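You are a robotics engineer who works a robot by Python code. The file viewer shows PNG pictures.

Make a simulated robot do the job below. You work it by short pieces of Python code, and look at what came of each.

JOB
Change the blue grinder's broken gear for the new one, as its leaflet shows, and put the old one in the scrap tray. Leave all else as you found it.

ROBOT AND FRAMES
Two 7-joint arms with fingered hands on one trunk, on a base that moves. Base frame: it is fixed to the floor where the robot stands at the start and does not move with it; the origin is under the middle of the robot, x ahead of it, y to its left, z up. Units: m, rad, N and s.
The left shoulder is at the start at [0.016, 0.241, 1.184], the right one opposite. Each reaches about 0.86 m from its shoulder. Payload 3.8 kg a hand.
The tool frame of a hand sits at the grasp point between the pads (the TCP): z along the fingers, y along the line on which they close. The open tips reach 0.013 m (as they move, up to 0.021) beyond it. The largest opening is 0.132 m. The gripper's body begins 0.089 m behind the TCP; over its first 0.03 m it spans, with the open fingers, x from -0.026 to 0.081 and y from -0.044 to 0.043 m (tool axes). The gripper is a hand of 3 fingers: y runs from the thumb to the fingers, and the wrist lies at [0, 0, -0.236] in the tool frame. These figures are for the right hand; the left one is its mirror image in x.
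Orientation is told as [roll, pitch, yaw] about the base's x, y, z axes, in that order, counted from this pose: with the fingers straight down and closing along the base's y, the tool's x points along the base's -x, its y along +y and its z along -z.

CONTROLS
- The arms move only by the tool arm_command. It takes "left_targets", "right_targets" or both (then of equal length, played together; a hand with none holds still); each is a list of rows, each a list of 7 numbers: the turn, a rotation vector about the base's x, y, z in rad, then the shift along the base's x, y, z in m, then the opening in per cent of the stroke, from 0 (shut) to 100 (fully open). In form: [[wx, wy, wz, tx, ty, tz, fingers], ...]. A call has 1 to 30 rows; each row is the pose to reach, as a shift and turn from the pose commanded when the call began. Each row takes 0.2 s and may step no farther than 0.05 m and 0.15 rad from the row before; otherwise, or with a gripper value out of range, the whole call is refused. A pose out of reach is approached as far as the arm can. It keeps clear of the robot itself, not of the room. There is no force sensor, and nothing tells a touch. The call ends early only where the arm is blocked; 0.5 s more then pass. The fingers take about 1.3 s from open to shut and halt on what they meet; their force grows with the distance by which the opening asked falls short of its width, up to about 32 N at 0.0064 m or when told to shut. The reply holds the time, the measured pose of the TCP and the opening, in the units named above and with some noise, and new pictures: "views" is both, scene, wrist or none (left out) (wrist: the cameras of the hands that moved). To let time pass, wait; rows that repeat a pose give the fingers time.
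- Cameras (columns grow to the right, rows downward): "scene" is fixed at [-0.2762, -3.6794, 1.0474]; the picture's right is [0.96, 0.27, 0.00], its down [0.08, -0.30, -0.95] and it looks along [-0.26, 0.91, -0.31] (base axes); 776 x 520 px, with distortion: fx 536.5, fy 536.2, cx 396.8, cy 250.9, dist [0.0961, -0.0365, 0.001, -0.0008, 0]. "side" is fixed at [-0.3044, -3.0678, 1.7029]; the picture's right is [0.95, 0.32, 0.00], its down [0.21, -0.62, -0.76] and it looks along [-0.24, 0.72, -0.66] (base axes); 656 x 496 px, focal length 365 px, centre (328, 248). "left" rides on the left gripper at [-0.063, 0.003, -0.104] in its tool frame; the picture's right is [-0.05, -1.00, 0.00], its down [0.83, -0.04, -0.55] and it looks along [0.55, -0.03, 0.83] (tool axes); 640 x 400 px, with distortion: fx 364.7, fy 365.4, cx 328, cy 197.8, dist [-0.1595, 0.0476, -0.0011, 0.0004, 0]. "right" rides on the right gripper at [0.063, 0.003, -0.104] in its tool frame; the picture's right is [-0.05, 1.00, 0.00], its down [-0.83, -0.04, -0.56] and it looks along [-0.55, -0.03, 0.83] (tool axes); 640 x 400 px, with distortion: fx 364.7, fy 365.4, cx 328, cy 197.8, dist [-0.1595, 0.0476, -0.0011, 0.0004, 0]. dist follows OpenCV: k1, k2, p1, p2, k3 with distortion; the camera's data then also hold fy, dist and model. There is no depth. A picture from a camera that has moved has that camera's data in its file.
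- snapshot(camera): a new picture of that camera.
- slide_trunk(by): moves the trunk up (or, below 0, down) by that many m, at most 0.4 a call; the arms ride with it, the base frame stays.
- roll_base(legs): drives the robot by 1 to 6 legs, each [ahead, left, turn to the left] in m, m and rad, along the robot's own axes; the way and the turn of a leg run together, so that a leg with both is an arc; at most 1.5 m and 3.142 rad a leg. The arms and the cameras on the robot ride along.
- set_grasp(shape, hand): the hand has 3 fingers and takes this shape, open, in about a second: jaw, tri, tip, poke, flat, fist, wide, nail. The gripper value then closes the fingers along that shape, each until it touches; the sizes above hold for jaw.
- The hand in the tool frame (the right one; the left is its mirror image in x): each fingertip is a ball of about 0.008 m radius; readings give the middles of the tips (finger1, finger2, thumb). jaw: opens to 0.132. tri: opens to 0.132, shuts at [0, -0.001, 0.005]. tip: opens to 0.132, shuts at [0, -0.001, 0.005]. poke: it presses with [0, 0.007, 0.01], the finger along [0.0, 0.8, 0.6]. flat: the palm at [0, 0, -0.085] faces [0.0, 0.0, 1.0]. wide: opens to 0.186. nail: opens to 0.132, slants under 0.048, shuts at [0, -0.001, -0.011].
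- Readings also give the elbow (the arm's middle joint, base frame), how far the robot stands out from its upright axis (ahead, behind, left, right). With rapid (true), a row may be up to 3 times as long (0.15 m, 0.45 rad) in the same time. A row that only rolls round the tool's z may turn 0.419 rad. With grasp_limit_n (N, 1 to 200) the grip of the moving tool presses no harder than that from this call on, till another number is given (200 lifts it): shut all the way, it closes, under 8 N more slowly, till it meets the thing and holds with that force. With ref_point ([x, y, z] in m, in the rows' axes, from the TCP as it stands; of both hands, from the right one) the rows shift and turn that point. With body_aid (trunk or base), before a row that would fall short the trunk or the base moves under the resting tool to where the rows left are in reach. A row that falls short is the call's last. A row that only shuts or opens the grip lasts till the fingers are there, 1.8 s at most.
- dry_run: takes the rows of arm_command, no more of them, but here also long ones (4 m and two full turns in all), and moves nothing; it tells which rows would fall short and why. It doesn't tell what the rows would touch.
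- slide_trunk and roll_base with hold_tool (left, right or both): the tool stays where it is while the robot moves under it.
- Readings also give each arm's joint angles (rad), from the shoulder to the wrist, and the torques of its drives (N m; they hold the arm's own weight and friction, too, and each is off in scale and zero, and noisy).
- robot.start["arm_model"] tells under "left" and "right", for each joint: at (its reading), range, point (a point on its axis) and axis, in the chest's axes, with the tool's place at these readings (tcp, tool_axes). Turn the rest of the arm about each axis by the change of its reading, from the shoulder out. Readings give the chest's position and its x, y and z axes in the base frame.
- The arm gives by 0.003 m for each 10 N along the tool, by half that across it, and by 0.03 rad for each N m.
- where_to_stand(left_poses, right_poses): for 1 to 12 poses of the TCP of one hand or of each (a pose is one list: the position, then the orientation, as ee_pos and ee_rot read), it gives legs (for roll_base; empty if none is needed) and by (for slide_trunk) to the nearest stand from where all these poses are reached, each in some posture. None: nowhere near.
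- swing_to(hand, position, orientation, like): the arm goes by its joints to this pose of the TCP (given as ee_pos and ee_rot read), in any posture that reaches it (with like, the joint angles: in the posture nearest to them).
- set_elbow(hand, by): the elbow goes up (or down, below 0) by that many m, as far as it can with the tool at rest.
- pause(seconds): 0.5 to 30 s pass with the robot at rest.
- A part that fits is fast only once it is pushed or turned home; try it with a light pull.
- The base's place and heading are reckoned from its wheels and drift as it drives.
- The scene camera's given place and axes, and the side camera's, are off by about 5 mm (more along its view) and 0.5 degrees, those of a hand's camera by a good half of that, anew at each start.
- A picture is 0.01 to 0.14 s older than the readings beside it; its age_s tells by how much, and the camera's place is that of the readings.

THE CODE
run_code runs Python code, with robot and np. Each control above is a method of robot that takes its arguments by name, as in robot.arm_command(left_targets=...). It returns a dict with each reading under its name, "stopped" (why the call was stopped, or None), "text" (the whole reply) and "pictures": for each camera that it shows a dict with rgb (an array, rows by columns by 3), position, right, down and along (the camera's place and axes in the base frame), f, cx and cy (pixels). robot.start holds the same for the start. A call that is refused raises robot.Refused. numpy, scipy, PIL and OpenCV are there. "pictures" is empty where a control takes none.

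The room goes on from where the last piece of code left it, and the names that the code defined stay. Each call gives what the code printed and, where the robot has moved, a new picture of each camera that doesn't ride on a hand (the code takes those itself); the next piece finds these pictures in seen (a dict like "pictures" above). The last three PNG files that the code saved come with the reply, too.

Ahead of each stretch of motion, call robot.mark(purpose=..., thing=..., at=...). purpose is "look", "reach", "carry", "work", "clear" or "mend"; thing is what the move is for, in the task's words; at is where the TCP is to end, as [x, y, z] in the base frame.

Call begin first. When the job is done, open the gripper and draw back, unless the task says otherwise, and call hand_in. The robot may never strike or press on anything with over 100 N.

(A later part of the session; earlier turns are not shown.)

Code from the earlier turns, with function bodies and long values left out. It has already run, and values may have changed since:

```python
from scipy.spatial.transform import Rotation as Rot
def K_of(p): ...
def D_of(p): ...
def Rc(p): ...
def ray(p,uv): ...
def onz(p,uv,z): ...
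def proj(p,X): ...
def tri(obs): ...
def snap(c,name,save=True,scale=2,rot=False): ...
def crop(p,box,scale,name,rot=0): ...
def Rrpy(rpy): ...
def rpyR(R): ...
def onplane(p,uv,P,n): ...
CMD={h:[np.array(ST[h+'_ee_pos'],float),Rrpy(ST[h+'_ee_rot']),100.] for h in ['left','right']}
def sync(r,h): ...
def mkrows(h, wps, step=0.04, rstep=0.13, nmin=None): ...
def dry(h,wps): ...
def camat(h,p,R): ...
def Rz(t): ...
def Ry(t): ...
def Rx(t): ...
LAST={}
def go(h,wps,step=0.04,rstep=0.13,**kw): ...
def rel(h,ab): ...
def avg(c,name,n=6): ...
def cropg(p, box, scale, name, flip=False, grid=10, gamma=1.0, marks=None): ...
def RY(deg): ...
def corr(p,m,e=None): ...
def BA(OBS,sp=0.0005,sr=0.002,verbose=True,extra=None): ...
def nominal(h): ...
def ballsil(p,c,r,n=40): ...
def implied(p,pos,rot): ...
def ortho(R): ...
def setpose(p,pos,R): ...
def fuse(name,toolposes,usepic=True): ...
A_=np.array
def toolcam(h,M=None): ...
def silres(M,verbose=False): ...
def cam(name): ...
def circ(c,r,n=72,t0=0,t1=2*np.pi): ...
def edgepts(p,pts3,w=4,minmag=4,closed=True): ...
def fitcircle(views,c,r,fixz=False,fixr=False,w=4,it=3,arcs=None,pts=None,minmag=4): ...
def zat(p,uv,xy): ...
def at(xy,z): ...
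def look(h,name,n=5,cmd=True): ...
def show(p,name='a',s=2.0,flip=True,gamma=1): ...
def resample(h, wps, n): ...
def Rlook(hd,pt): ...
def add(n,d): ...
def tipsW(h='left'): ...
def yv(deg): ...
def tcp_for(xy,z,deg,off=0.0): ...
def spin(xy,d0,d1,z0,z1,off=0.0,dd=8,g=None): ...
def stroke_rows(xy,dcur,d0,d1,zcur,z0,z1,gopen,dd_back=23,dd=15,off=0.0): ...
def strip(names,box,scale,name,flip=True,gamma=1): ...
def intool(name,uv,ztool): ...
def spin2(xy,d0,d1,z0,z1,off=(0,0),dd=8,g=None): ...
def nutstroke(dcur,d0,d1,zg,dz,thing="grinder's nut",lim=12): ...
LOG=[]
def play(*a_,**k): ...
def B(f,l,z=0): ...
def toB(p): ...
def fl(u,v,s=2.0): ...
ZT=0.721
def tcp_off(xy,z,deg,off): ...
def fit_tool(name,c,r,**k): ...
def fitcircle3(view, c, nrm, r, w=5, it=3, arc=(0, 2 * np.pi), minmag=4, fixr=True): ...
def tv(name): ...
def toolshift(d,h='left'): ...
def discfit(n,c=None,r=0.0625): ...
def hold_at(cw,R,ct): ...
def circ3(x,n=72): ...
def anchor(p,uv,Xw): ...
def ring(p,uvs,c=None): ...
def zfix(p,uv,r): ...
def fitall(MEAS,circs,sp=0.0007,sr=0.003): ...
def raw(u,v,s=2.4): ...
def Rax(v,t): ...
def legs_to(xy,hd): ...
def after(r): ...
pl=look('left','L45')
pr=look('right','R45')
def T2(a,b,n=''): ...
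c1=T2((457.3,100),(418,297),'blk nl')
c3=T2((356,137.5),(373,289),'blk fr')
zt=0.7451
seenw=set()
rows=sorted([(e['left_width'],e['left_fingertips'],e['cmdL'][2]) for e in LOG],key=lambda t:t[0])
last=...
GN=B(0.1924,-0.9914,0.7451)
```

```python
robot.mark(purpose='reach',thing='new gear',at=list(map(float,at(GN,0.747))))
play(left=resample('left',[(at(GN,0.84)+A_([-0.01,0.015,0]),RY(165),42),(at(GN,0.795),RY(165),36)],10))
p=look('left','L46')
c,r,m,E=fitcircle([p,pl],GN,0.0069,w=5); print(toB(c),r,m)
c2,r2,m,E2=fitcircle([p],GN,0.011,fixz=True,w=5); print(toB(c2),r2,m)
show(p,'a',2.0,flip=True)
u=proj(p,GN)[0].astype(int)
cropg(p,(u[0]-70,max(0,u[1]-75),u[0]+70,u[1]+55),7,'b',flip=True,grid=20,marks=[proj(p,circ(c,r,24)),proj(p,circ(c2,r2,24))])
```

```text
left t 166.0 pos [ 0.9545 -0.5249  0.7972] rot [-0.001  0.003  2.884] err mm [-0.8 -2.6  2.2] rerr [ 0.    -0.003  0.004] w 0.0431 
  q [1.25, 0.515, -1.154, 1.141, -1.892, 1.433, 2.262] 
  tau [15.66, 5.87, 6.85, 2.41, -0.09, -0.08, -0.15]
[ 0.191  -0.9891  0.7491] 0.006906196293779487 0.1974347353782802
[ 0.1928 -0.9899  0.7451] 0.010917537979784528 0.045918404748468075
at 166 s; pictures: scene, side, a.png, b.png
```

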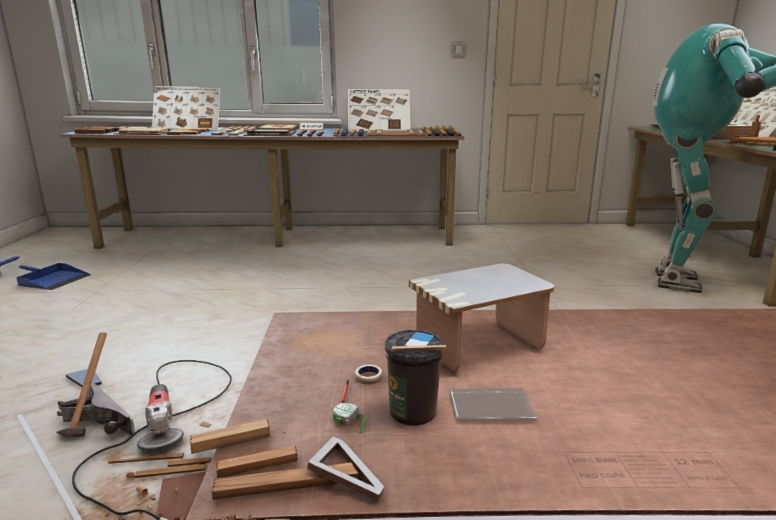

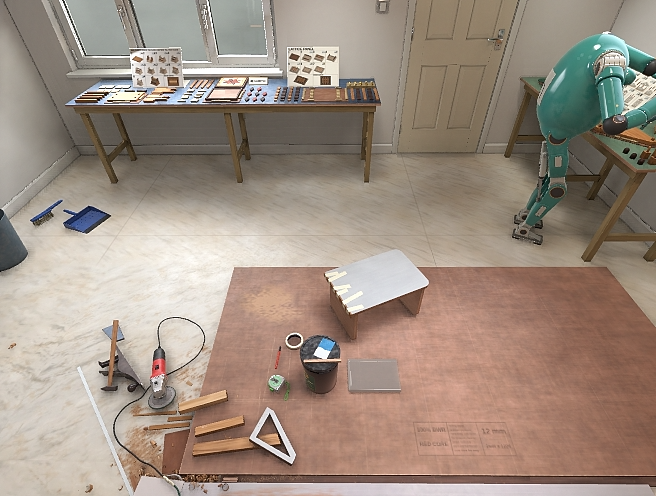

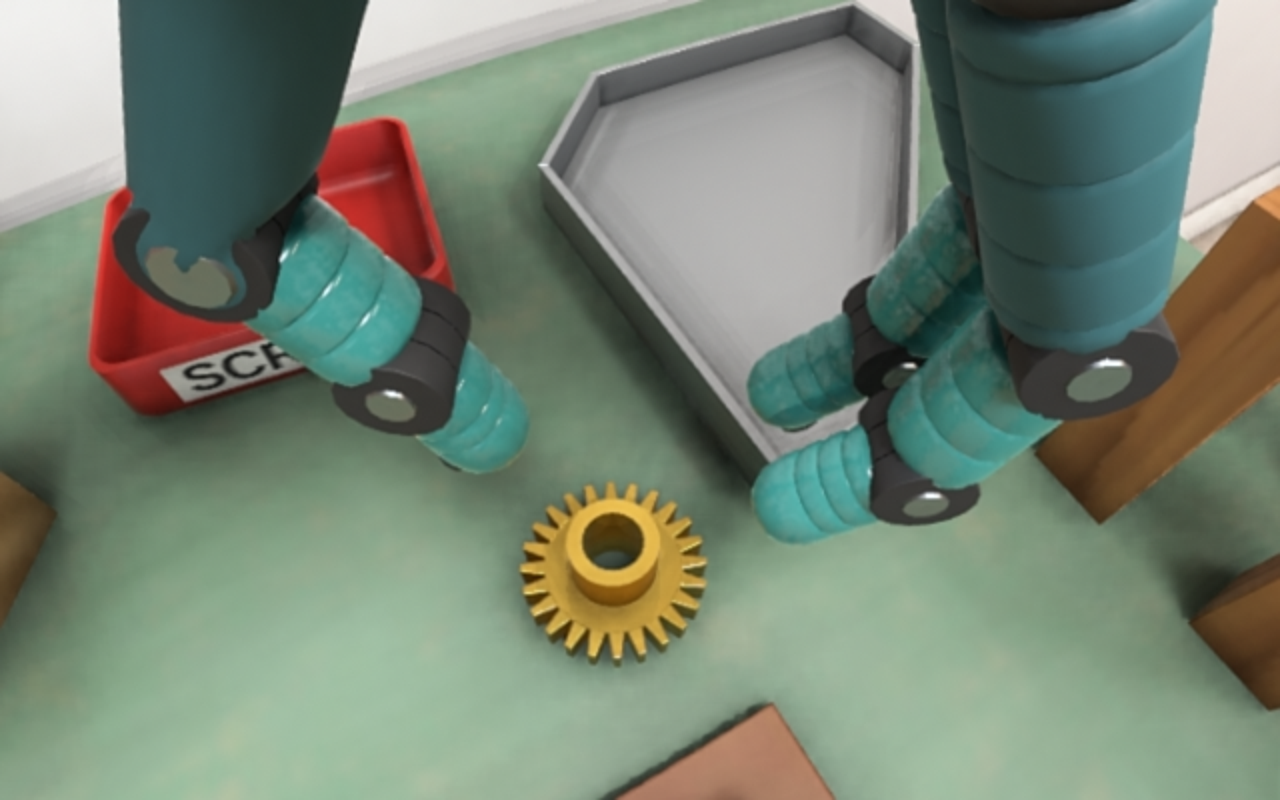

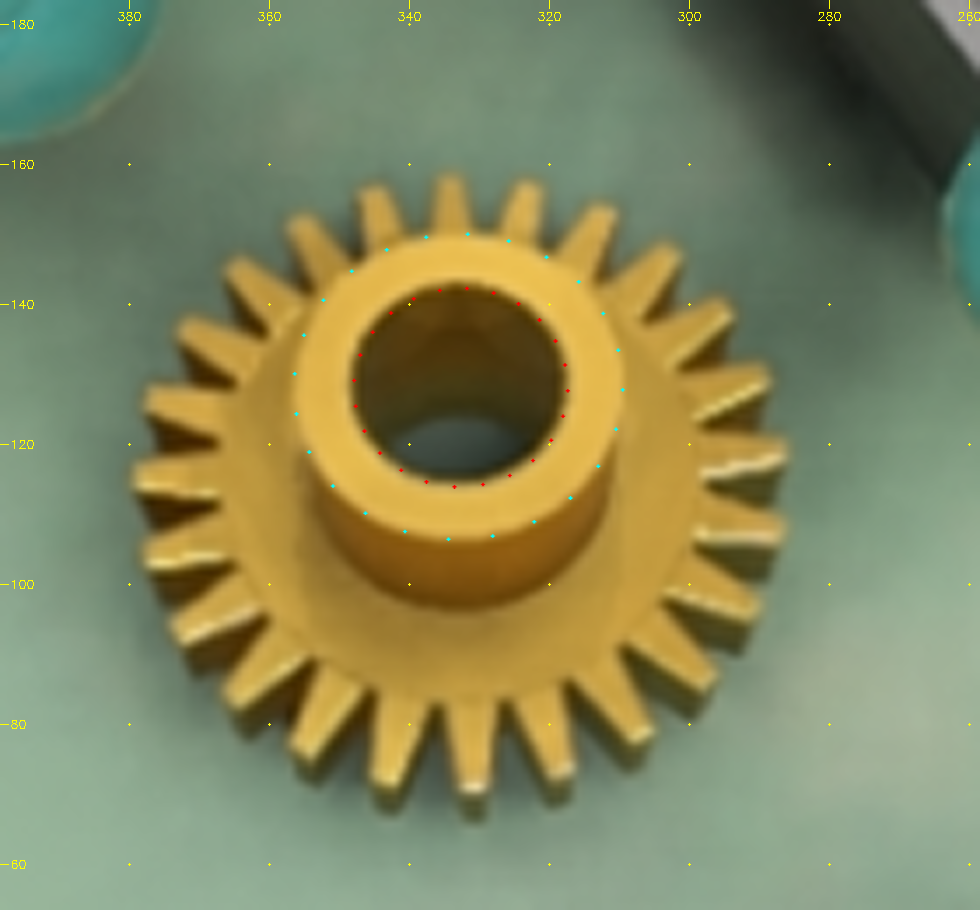

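```python
def hgt(p,uv,c,r):
    o,d=ray(p,uv); a=d[:2]@d[:2]; b=2*d[:2]@(o[:2]-c[:2]); cc=(o[:2]-c[:2])@(o[:2]-c[:2])-r*r; D=np.sqrt(max(0,b*b-4*a*cc)); return [round((o+d*t)[2],4) for t in((-b-D)/2/a,(-b+D)/2/a)]
print('hub base',hgt(p,(333,96.3),c2,r2),'hole bottom far',hgt(p,(333,124),c2,0.00695))
x,res=ring(p,[(334,158.5),(331,70.3),(379.5,115),(286,118),(366,83),(296,86),(365,146),(301.5,148)],c2); print(x,res)
print('tooth bottom',hgt(p,(330.7,66),c2,x[1]))
```

```text
hub base [np.float64(0.7307), np.float64(0.6643)] hole bottom far [np.float64(0.756), np.float64(0.7223)]
[0.9029 0.0674] [0. 0. 0. 0. 0. 0. 0. 0.]
tooth bottom [np.float64(0.9029), np.float64(0.3482)]
at 166 s; pictures: none, as the robot has not moved
```

```python
GN=c2.copy()
tp=tcp_off(GN,0.7458,165,(0,0.0016))+A_([0,0.0008,0])
go('left',[(at(tp,0.765),None,32,1),(tp,None,30,2)])
go('left',[(None,None,0,1),(None,None,0,2)],grasp_limit_n=10)
print(LAST['left_fingertips'])
p=look('left','L47'); show(p,'a',2.0)
```

```text
left t 167.8 pos [ 0.9556 -0.5192  0.7446] rot [-0.001  0.003  2.884] err mm [-0.  -0.8 -1.2] rerr [ 0.    -0.003  0.004] w 0.0388 
  q [1.194, 0.461, -1.183, 1.026, -1.927, 1.337, 2.201] 
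  tau [15.96, 4.87, 6.04, 2.43, 0.01, -0.05, -0.14]
left t 169.7 pos [ 0.9557 -0.5192  0.7446] rot [-0.001  0.003  2.884] err mm [ 0.1 -0.8 -1.2] rerr [ 0.    -0.003  0.004] w 0.0116 
  q [1.194, 0.461, -1.183, 1.026, -1.927, 1.337, 2.203] 
  tau [15.87, 5.15, 6.19, 2.34, 0.14, 0.05, -0.18]
[[-0.0119, 0.0125, 0.0048], [0.0119, 0.0157, 0.0062], [0.0, -0.0149, 0.0037]]
at 170 s; pictures: scene, side, a.png
```

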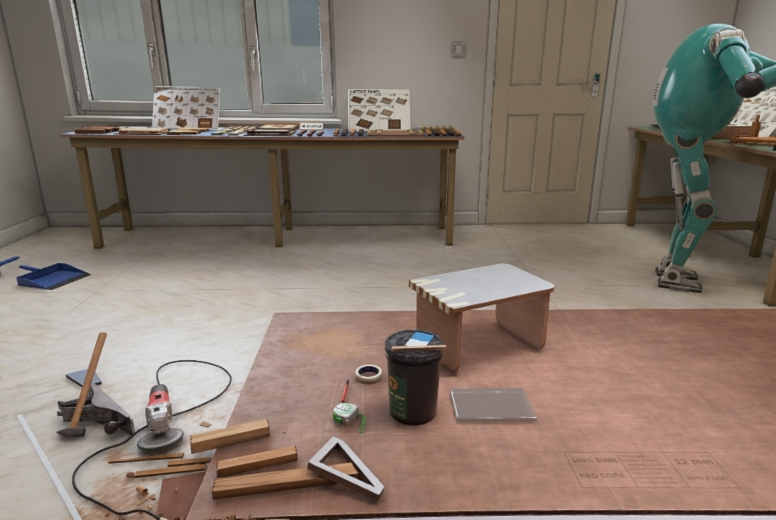

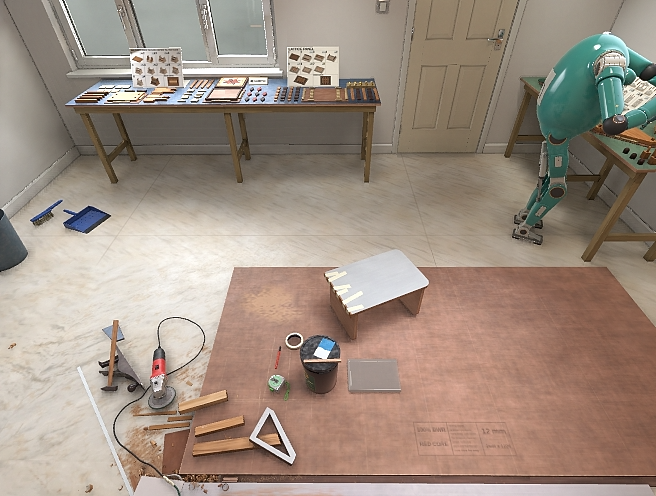

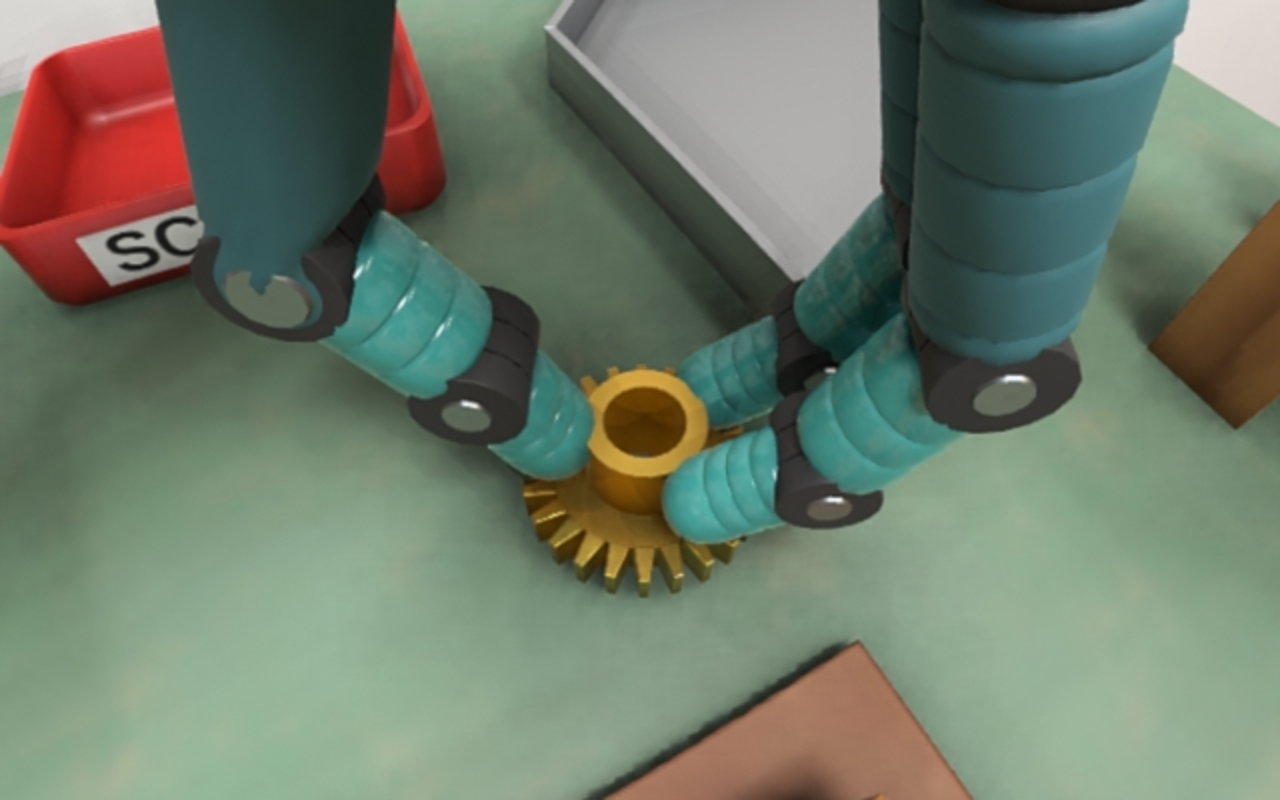

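```python
GEARTCPZ=0.7446
P=[toB(onz(pl,u,0.9415)) for u in [(461.5,204.5),(417.5,199),(402,231),(443,235)]]
print(np.round(P,4)); print([np.round(np.linalg.norm(P[i]-P[(i+1)%4]),4) for i in range(4)],[np.round(np.degrees(np.arctan2(*(P[(i+1)%4]-P[i])[[1,0]])),1) for i in range(4)])
def RB(x,y,z):
    bx,by,h=LAST['robot x, y, heading']; return A_([bx+np.cos(h)*x-np.sin(h)*y,by+np.sin(h)*x+np.cos(h)*y,z])
def HD(): return np.degrees(LAST['robot x, y, heading'][2])
p0=CMD['left'][0]
wl=[(at(p0,0.775),None,0),(at(p0,0.86)+A_([-0.03,0.01,0]),None,0),(RB(0.37,0.20,1.0),RY(HD()+150),0)]
wr=[(RB(0.36,-0.28,1.0),Rlook(HD()+50,15),80),(RB(0.42,-0.31,1.05),RY(HD()+36),70)]
dry('left',wl); dry('right',wr)
```

```text
[[ 0.2867 -0.7651  0.9415]
 [ 0.2627 -0.798   0.9415]
 [ 0.2974 -0.8227  0.9415]
 [ 0.3212 -0.7894  0.9415]]
[np.float64(0.0407), np.float64(0.0426), np.float64(0.0408), np.float64(0.0422)] [np.float64(-126.1), np.float64(-35.4), np.float64(54.5), np.float64(144.8)]
every row is in reach
left fingertips at the last pose, as now bent (base frame): [[0.783, -0.413, 0.995], [0.801, -0.429, 0.994], [0.809, -0.397, 0.996]]
every row is in reach
right fingertips at the last pose, as now bent (base frame): [[0.749, -0.864, 1.045], [0.77, -0.852, 1.045], [0.834, -0.987, 1.046]]
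at 170 s; pictures: scene, side
```

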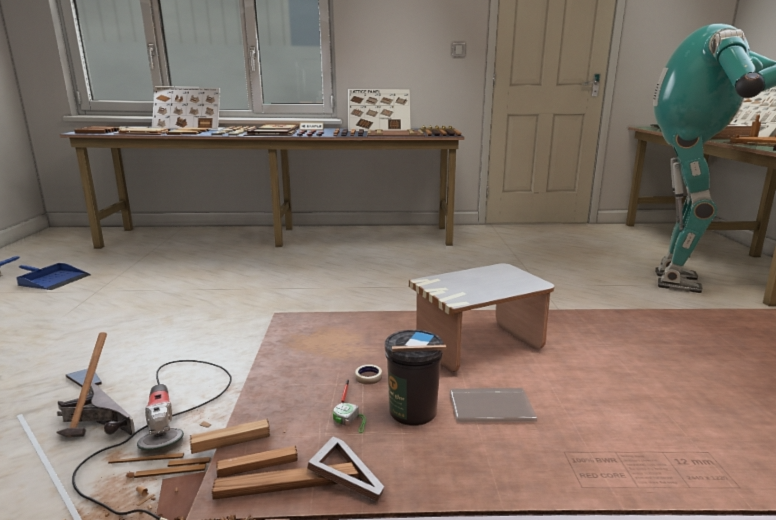

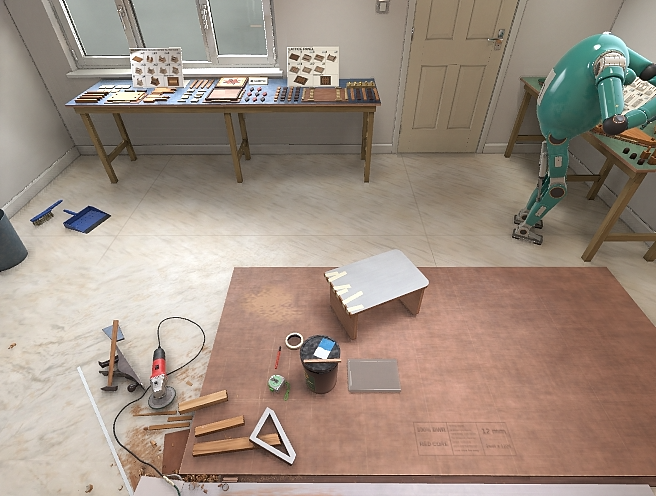

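```python
robot.mark(purpose='carry',thing='new gear',at=list(map(float,B(-0.105,-0.19,0.745))))
abl=mkrows('left',[(at(p0,0.752),None,0,1),(at(p0,0.775),None,0,1),(at(p0,0.86)+A_([-0.03,0.01,0]),None,0,2),(RB(0.37,0.20,1.0),RY(HD()+150),0,5)])
abr=resample('right',wr,len(abl))
play(left=abl,right=abr)
p=look('left','L48'); show(p,'a',2.0); print(LAST['left_fingertips'])
```

```text
left t 172.8 pos [ 0.7982 -0.4108  0.9977] rot [-0.002 -0.002  2.521] err mm [-1.8 -1.4 -2.3] rerr [0.003 0.    0.007] w 0.0125 
  q [1.276, 1.157, -0.89, 2.147, -1.511, 1.733, 2.311] 
  tau [11.99, 6.56, 8.22, -0.4, 0.06, 0.0, -0.19]
right t 172.8 pos [ 0.7951 -0.923   1.0499] rot [0.    0.003 0.522] err mm [-1.6 -1.2 -0.1] rerr [-0.001  0.003 -0.002] w 0.0897 
  q [1.216, 1.307, -0.717, 1.876, 1.672, -1.848, -1.346] 
  tau [12.93, 7.75, 6.55, 0.09, 0.07, -0.14, 0.02]
[[-0.0119, 0.0129, 0.0035], [0.0115, 0.015, 0.0053], [0.0004, -0.014, 0.0045]]
at 173 s; pictures: scene, side, a.png
```

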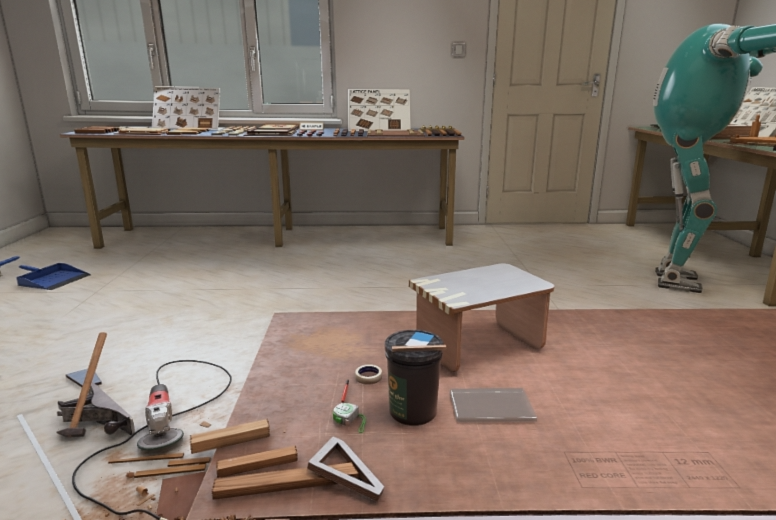

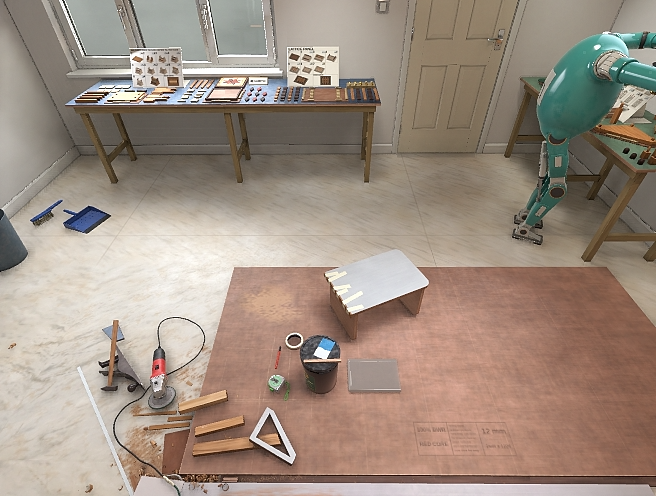

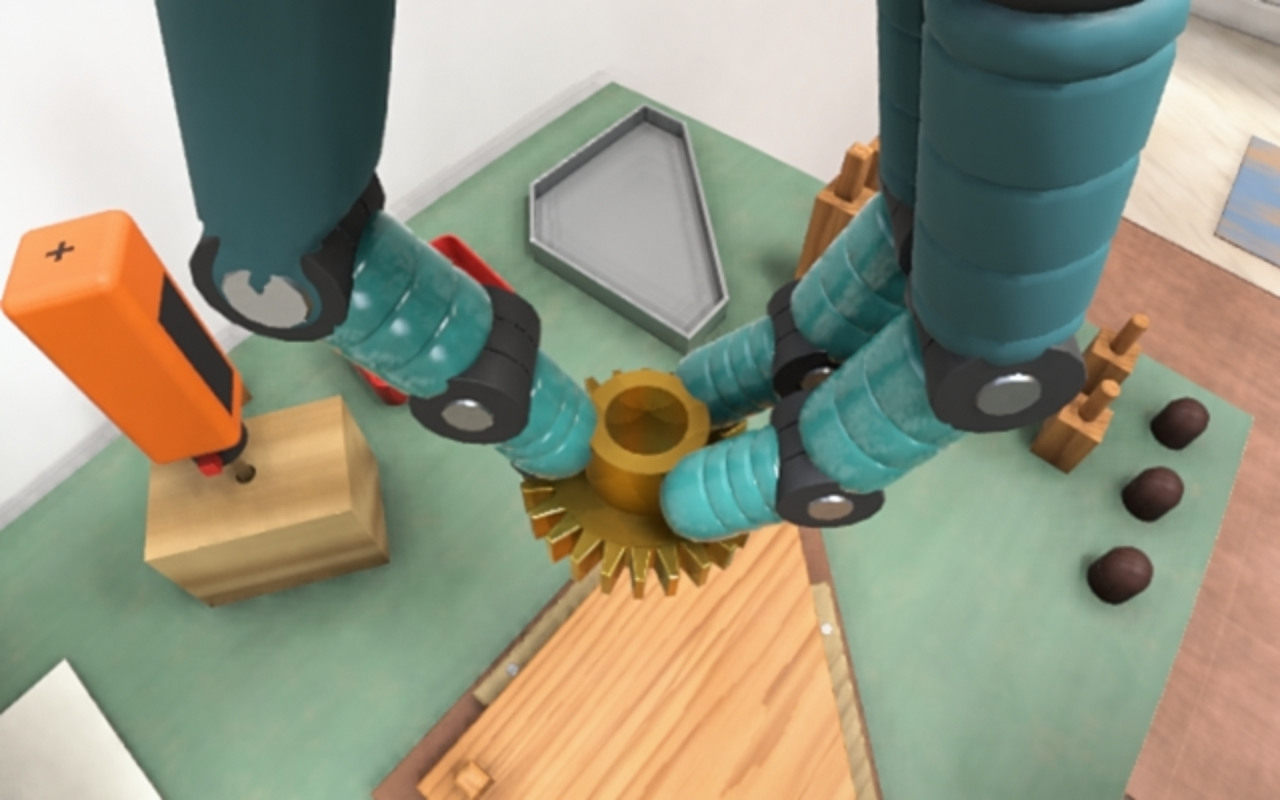

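```python
robot.mark(purpose='reach',thing='screwdriver',at=list(map(float,B(0.292,-0.793,0.90))))
Mst=B(-0.335,-0.63)
r=robot.roll_base(legs=[legs_to(Mst,np.radians(37.75))]); after(r)
pr=look('right','R49'); pl=look('left','L49'); show(pr,'a',2.0); show(pl,'b',2.0)
```

```text
None base [0.3451, -0.3426, 0.628] bench [-0.334 -0.634  0.   ] chest [0.3283, -0.3525, 1.1836] [0.803, 0.5833, -0.1222]
left [0.5216, 0.0382, 0.9982] [-0.004, 0.001, -3.029] [-0.05  -0.325  0.998] 0.012 [1.276, 1.155, -0.89, 2.147, -1.511, 1.733, 2.313] elbow [-0.248 -0.106  1.186]
right [0.8645, -0.3426, 1.0503] [-0.002, 0.001, 1.256] [ 0.161 -0.793  1.05 ] 0.0897 [1.216, 1.307, -0.716, 1.878, 1.672, -1.848, -1.346] elbow [ 0.02  -1.048  1.203]
at 176 s; pictures: scene, side, a.png, b.png
```

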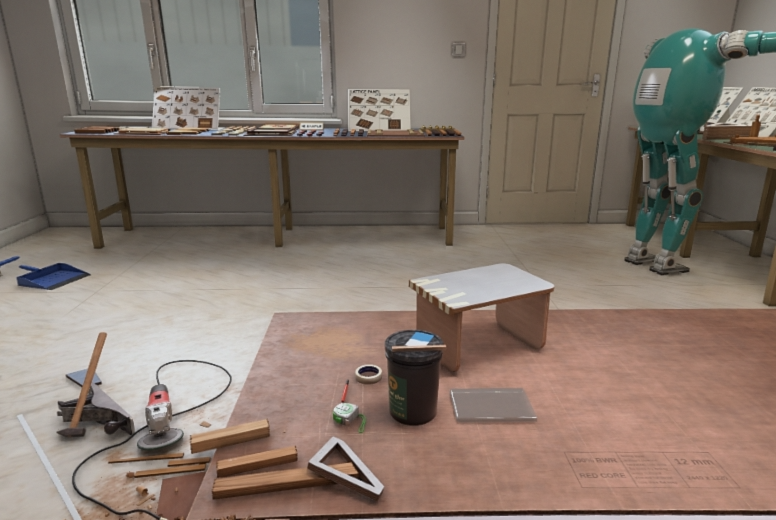

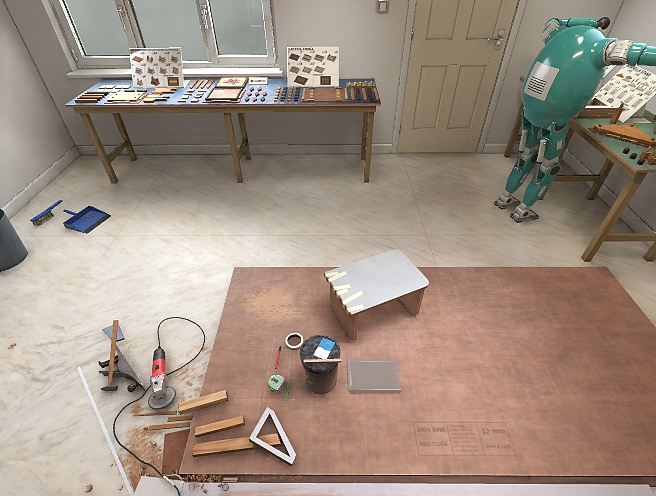

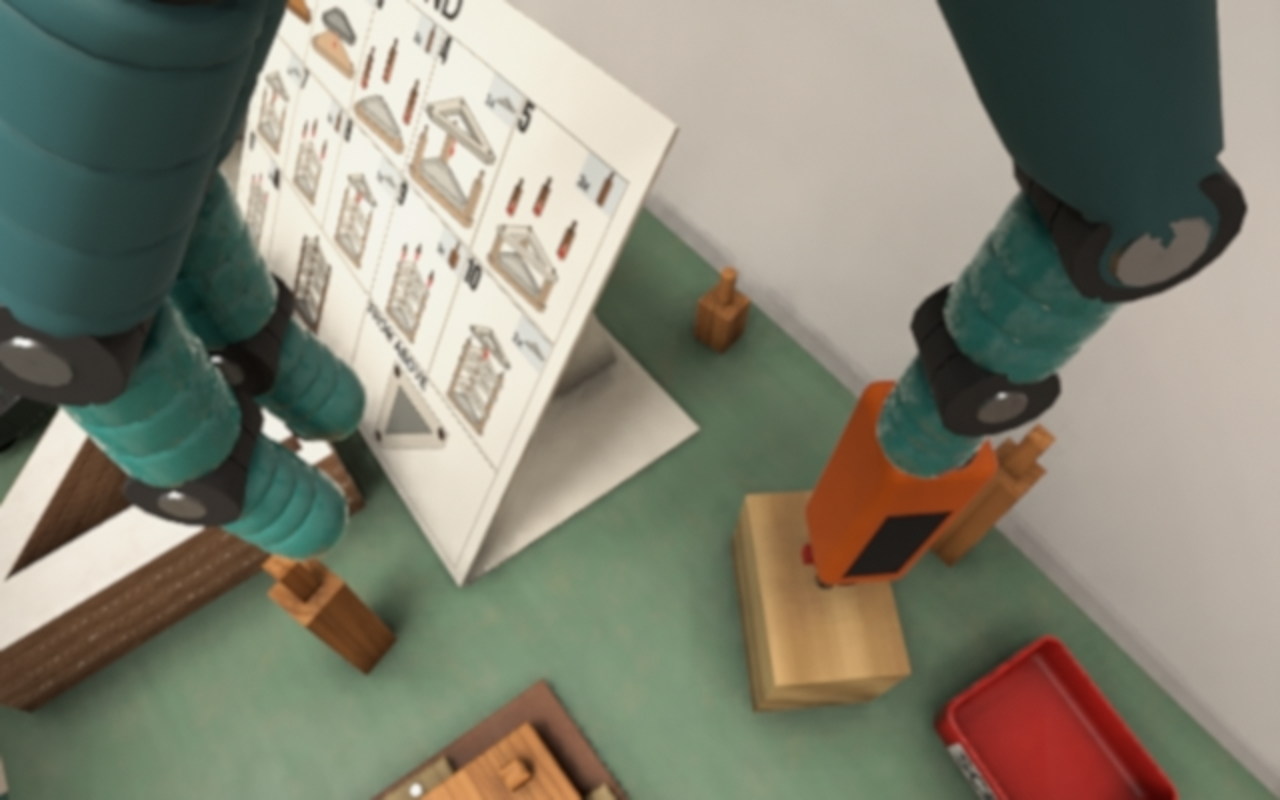

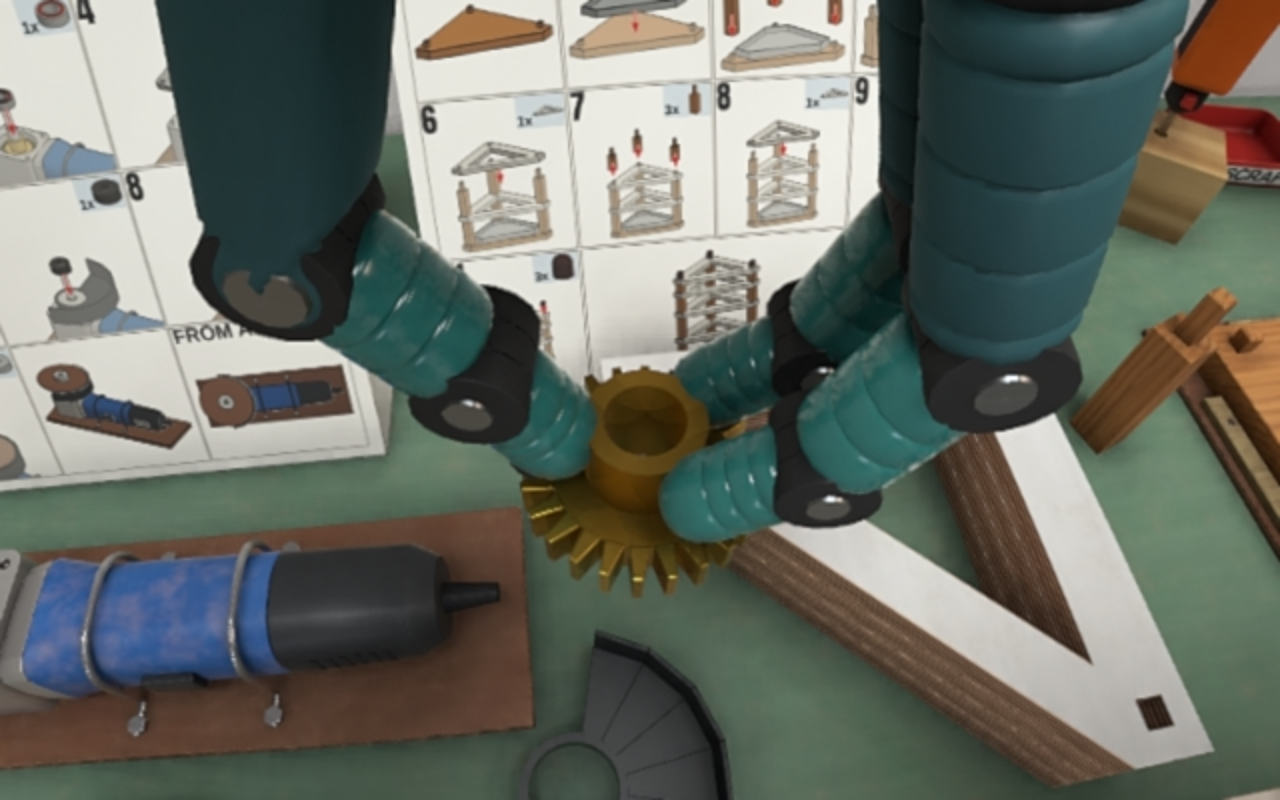

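```python
for n,u,ref in [('nl',(745,494),c1),('nr',(755,684),B(0.2328,-0.817)),('fr',(910,673),c3)]:
    Q=onz(pr,fl(*u),0.7895); print(n,np.round(toB(Q),4),np.round(toB(Q)-toB(ref),4)[:2])
print('hole L',np.round(toB(onz(pl,fl(1163,132),0.7895)),4))
print('board corners',[np.round(toB(onz(pl,fl(*u),0.731)),4) for u in [(520,506),(534,726)]])
cropg(pr,(130,35,285,220),5,'a',flip=True,grid=20)
```

```text
nl [ 0.2895 -0.7439  0.7895] [-0.0024 -0.0149]
nr [ 0.2218 -0.8232  0.7895] [-0.011  -0.0062]
fr [ 0.2858 -0.8705  0.7895] [-0.0034 -0.0153]
hole L [ 0.2873 -0.811   0.7895]
board corners [array([ 0.0709, -0.2821,  0.731 ]), array([-0.0495, -0.2794,  0.731 ])]
at 176 s; pictures: a.png
```

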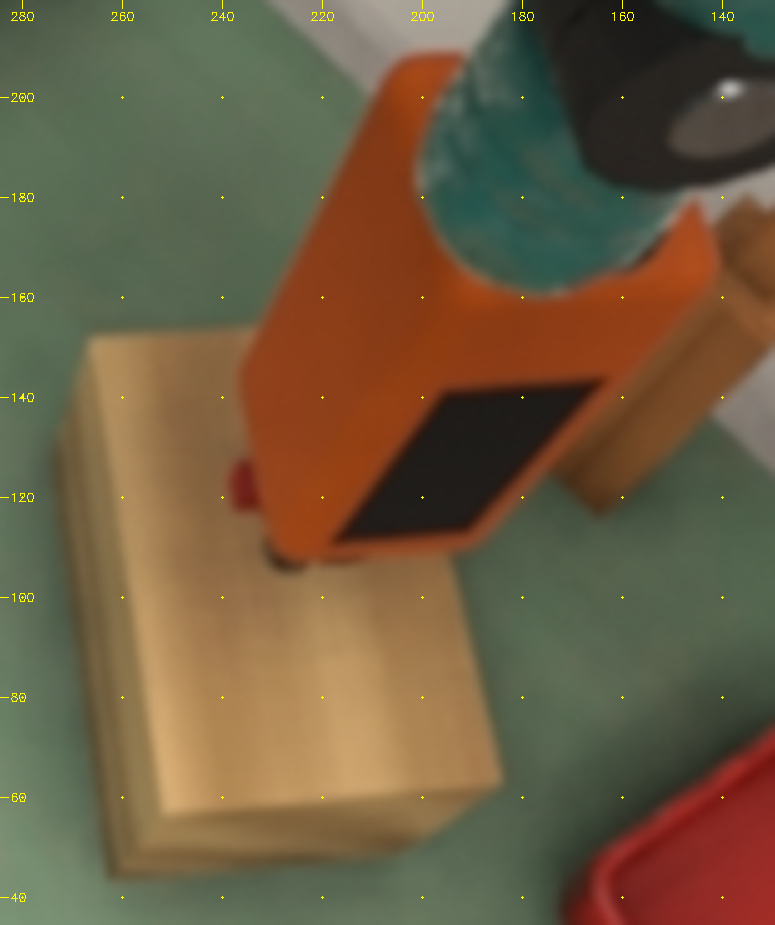

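```python
Q=[onz(pr,u,0.7895) for u in [(266.7,152.3),(252,56.5),(184,62.8)]]
print([np.round(toB(q),4) for q in Q], np.linalg.norm(Q[0]-Q[1]),np.linalg.norm(Q[2]-Q[1]))
d=Q[0]-Q[1]; az=np.degrees(np.arctan2(d[1],d[0])); d2=Q[2]-Q[1]; print(az,np.degrees(np.arctan2(d2[1],d2[0])))
ctr=(Q[0]+Q[2])/2; print('centre',toB(ctr),'hole',toB(onz(pr,(226.5,110),0.7895)))
DRV=ctr+A_([0.001,0,0])
robot.mark(purpose='reach',thing='screwdriver',at=list(map(float,at(DRV,0.905))))
wr=[(at(DRV,1.0)+A_([-0.02,0,0.005]),RY(az),66),(at(DRV,0.975),RY(az),62)]
dry('right',wr+[(at(DRV,0.90),None,None)])
```

```text
[array([ 0.2896, -0.7439,  0.7895]), array([ 0.2288, -0.8299,  0.7895]), array([ 0.286 , -0.8706,  0.7895])] 0.1053636538100972 0.07026013567863792
72.46160617898582 -17.650200540544475
centre [ 0.2878 -0.8072  0.7895] hole [ 0.2887 -0.8074  0.7895]
every row is in reach
right fingertips at the last pose, as now bent (base frame): [[0.935, -0.314, 0.897], [0.943, -0.291, 0.897], [1.043, -0.335, 0.898]]
at 176 s; pictures: scene, side
```

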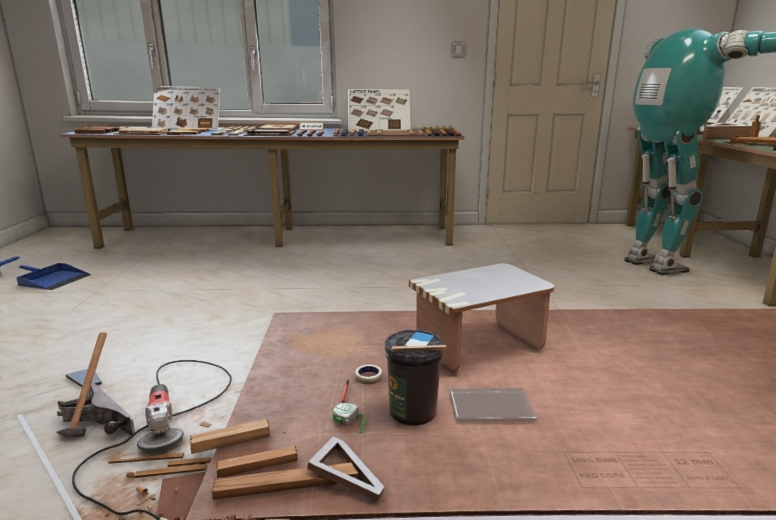

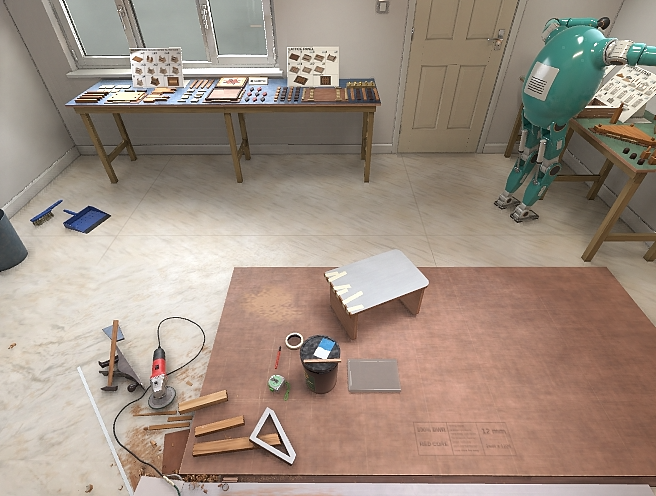

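```python
play(right=resample('right',wr,5))
pr2=look('right','R50'); show(pr2,'a',2.0)
```

```text
right t 177.8 pos [ 0.9925 -0.3208  0.975 ] rot [-0.001  0.     1.266] err mm [ 1.5 -2.9  0. ] rerr [-0.    -0.001  0.001] w 0.0791 
  q [1.264, 1.103, -0.897, 1.299, 1.461, -1.705, -1.772] 
  tau [15.92, 7.12, 5.69, 0.33, -0.03, -0.11, 0.0]
at 178 s; pictures: scene, side, a.png
```

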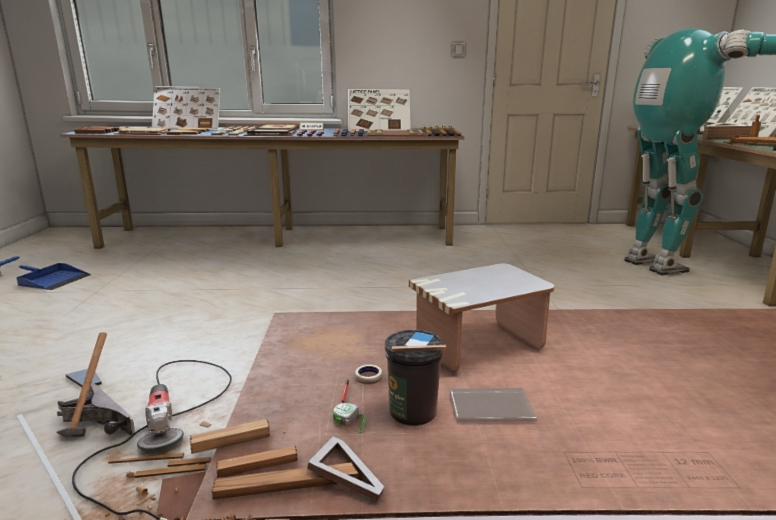

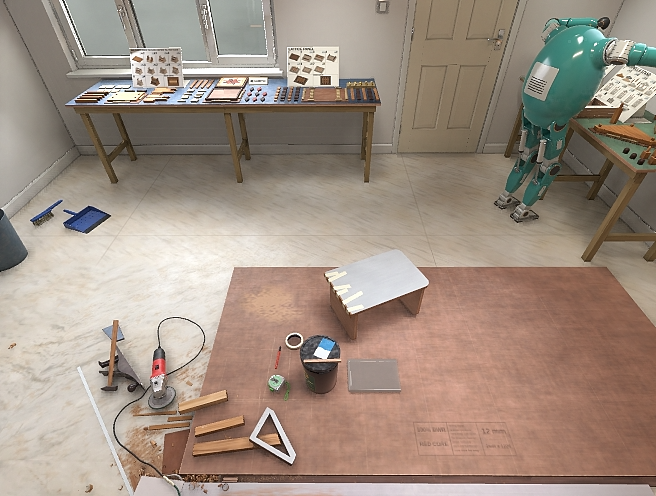

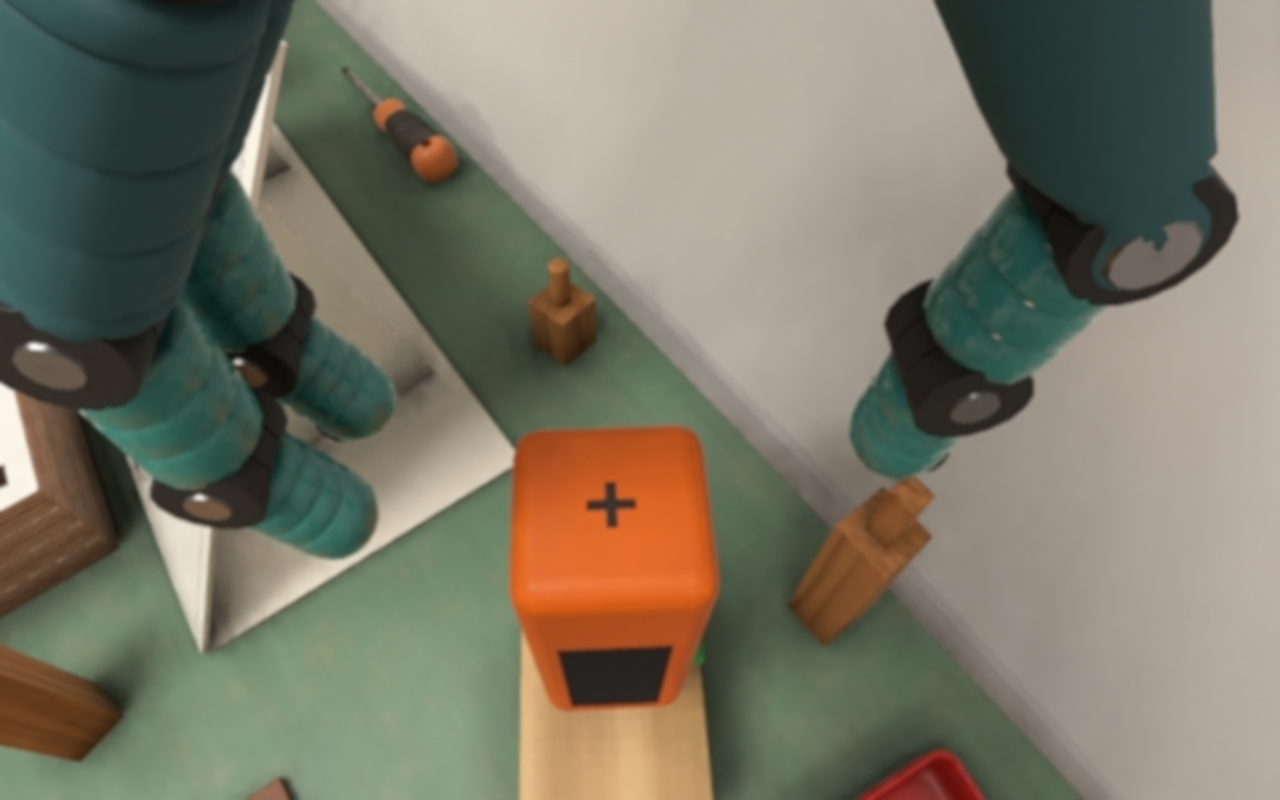

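```python
cropg(pr2,(270,35,395,195),6,'a',flip=True,grid=20)
Rt=RY(az)
def tl(X): return np.round((X-at(DRV,0))@Rt*[1,1,-1],4)
tp=onz(pr2,fl(611.5,505),0.9455); print('top',tl(tp))
for a,b in [((196,141),fl(558,651)),((162.3,144),fl(673,646)),((218.5,110.7),fl(573,705)),((190.5,113.7),fl(657,703))]:
    X,e=tri([(pr,a),(pr2,b)]); print(tl(X),e)
print(tl(A_(LAST['right_ee_pos'])),LAST['right_fingertips'])
```

```text
top [-0.      0.      0.9455]
[0.0219 0.0132 0.9172] [array([0.1, 0.1]), array([-0.1, -0.2])]
[ 0.0225 -0.0123  0.9193] [array([0. , 0.1]), array([-0. , -0.1])]
[0.0219 0.0135 0.8544] [array([0.1, 0.1]), array([-0.1, -0.2])]
[ 0.0228 -0.0113  0.8577] [array([-0.2, -0.3]), array([0.2, 0.5])]
[ 0.0024 -0.0023  0.975 ] [[0.0123, 0.0495, 0.005], [-0.0118, 0.049, 0.0047], [-0.0002, -0.0498, 0.0036]]
at 178 s; pictures: a.png
```

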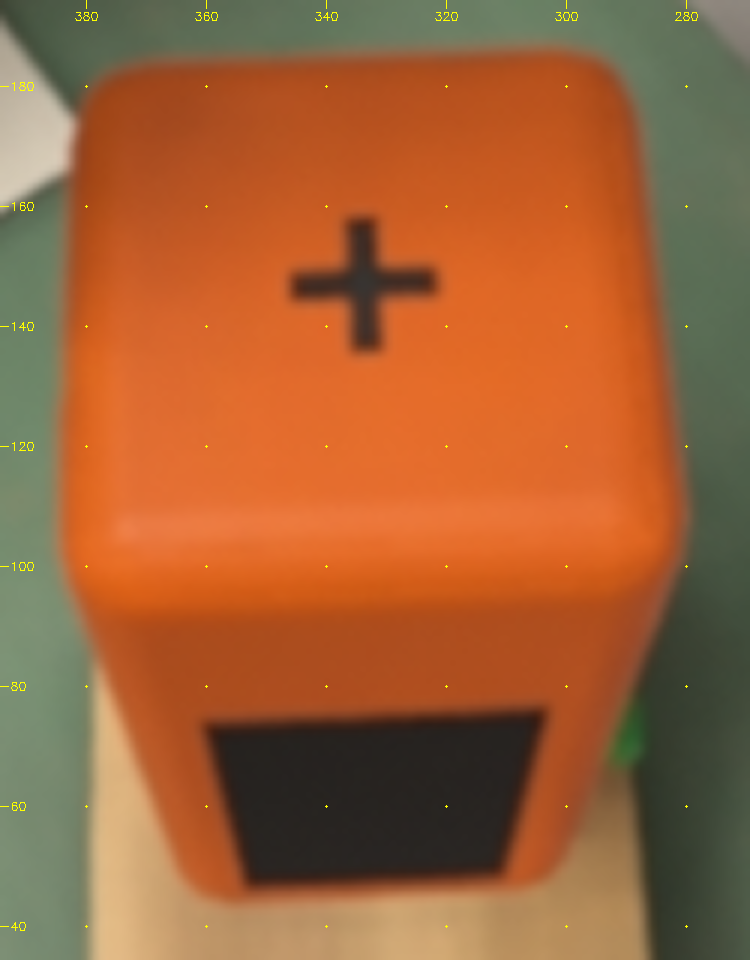

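```python
tg=at(DRV,0.888)+Rt@A_([-0.0005,0.0008,0])
go('right',[(at(tg,0.935),None,56,1),(at(tg,0.90),None,50,1),(tg,None,46,1)])
pr3=look('right','R51'); show(pr3,'a',2.0); print(tl(A_(LAST['right_ee_pos'])))
tc=tv('R51')
```

```text
right t 178.9 pos [ 0.9898 -0.3196  0.8901] rot [-0.003  0.     1.266] err mm [-0.6 -2.5  2.1] rerr [-0.001 -0.003  0.001] w 0.0532 
  q [1.134, 1.042, -0.925, 1.278, 1.386, -1.559, -1.78] 
  tau [15.27, 8.53, 6.09, 1.17, -0.01, 0.03, 0.05]
[0.002  0.0007 0.8901]
at 179 s; pictures: scene, side, a.png
```

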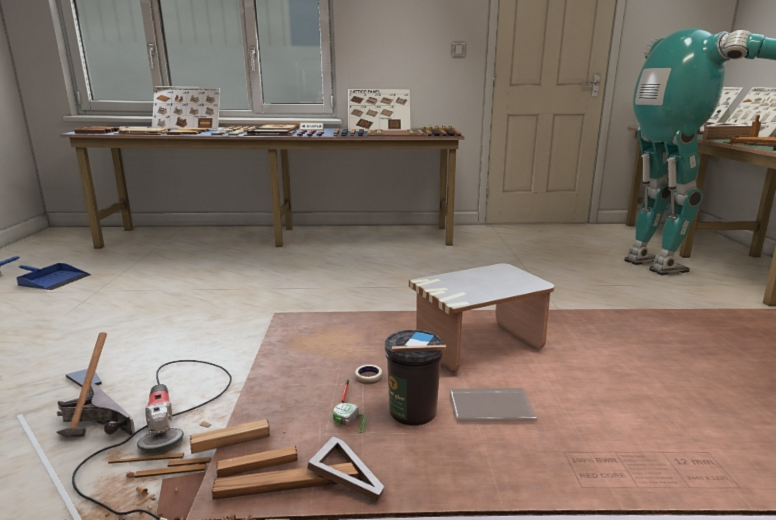

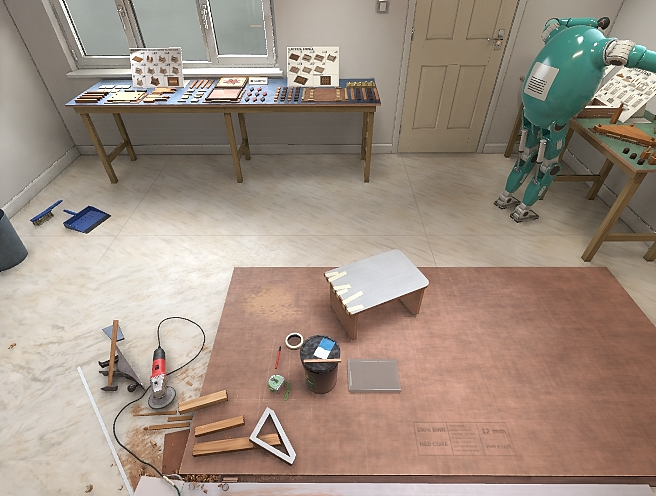

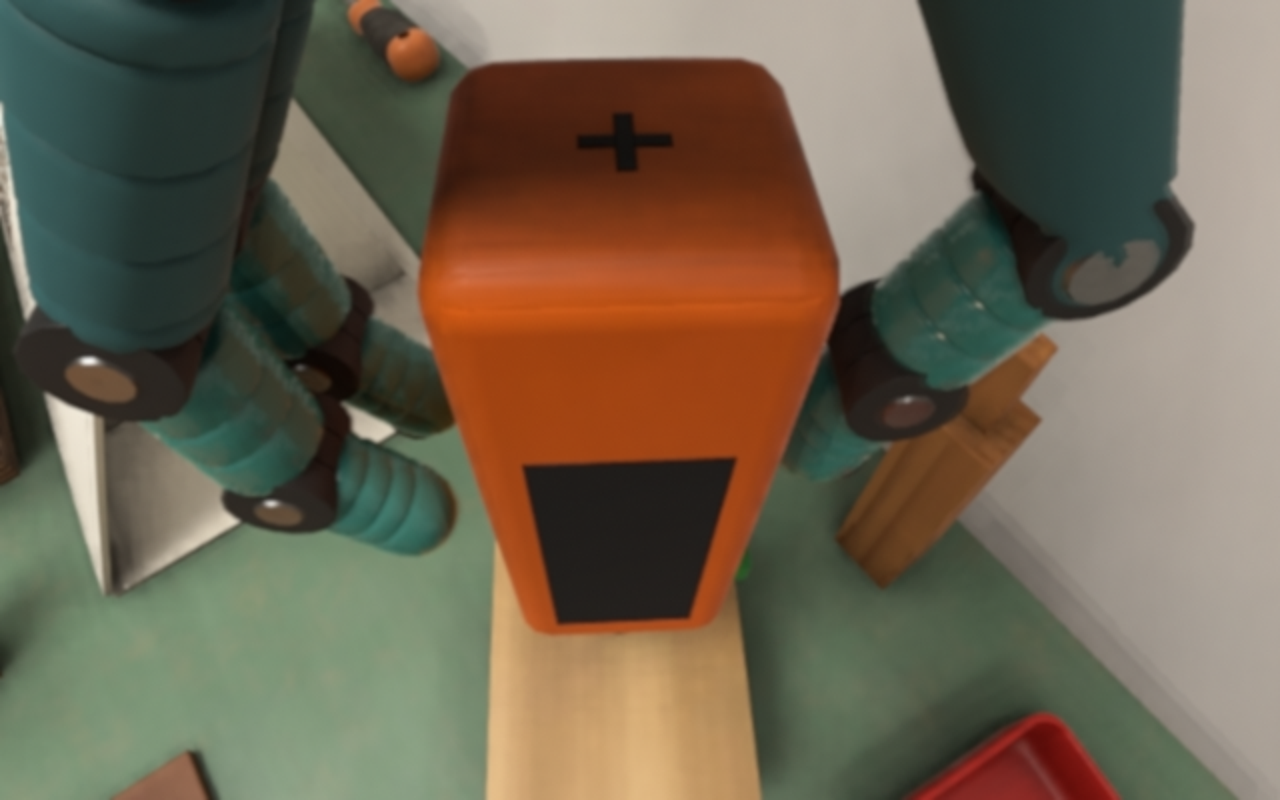

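```python
X,e=tri([(pr2,fl(611.5,505)),(pr3,fl(626,141))]); print(tl(X),e)
for zt_ in(-0.055,-0.0565,-0.058): print(zt_,onplane(tc,fl(626,141),[0,0,zt_],A_([0,0,1.])))
from scipy.optimize import least_squares
uv=[fl(524,466),fl(736,457),fl(557,623),fl(691,618),fl(626,141)]
def drvfit(tc,uv,hw=0.0125,z0=0.0272,z1=0.0895,xf=0.0213):
    M=A_([[xf,hw,z0],[xf,-hw,z0],[xf,hw,z1],[xf,-hw,z1],[0,0,0]])
    def f(x): return (proj(tc,M@Rot.from_rotvec(x[3:]).as_matrix().T+x[:3])-A_(uv)).ravel()
    s=least_squares(f,[0,0,-0.056,0,0,0],x_scale=[.001]*3+[.01]*3); return s.x,np.round(s.fun,1)
print(drvfit(tc,uv))
```

```text
[ 0.0011 -0.0003  0.9478] [array([-0.8, -0. ]), array([1.5, 0.1])]
-0.055 [-0.0045 -0.0019 -0.055 ]
-0.0565 [-0.0025 -0.0018 -0.0565]
-0.058 [-0.0005 -0.0017 -0.058 ]
(array([ 0.0018, -0.0015, -0.0595, -0.0104, -0.0051,  0.0027]), array([ 1.4,  0.8, -1.8,  0.2, -0.2, -0.1,  0.4,  0.2,  0.3, -0.9]))
at 179 s; pictures: none, as the robot has not moved
```

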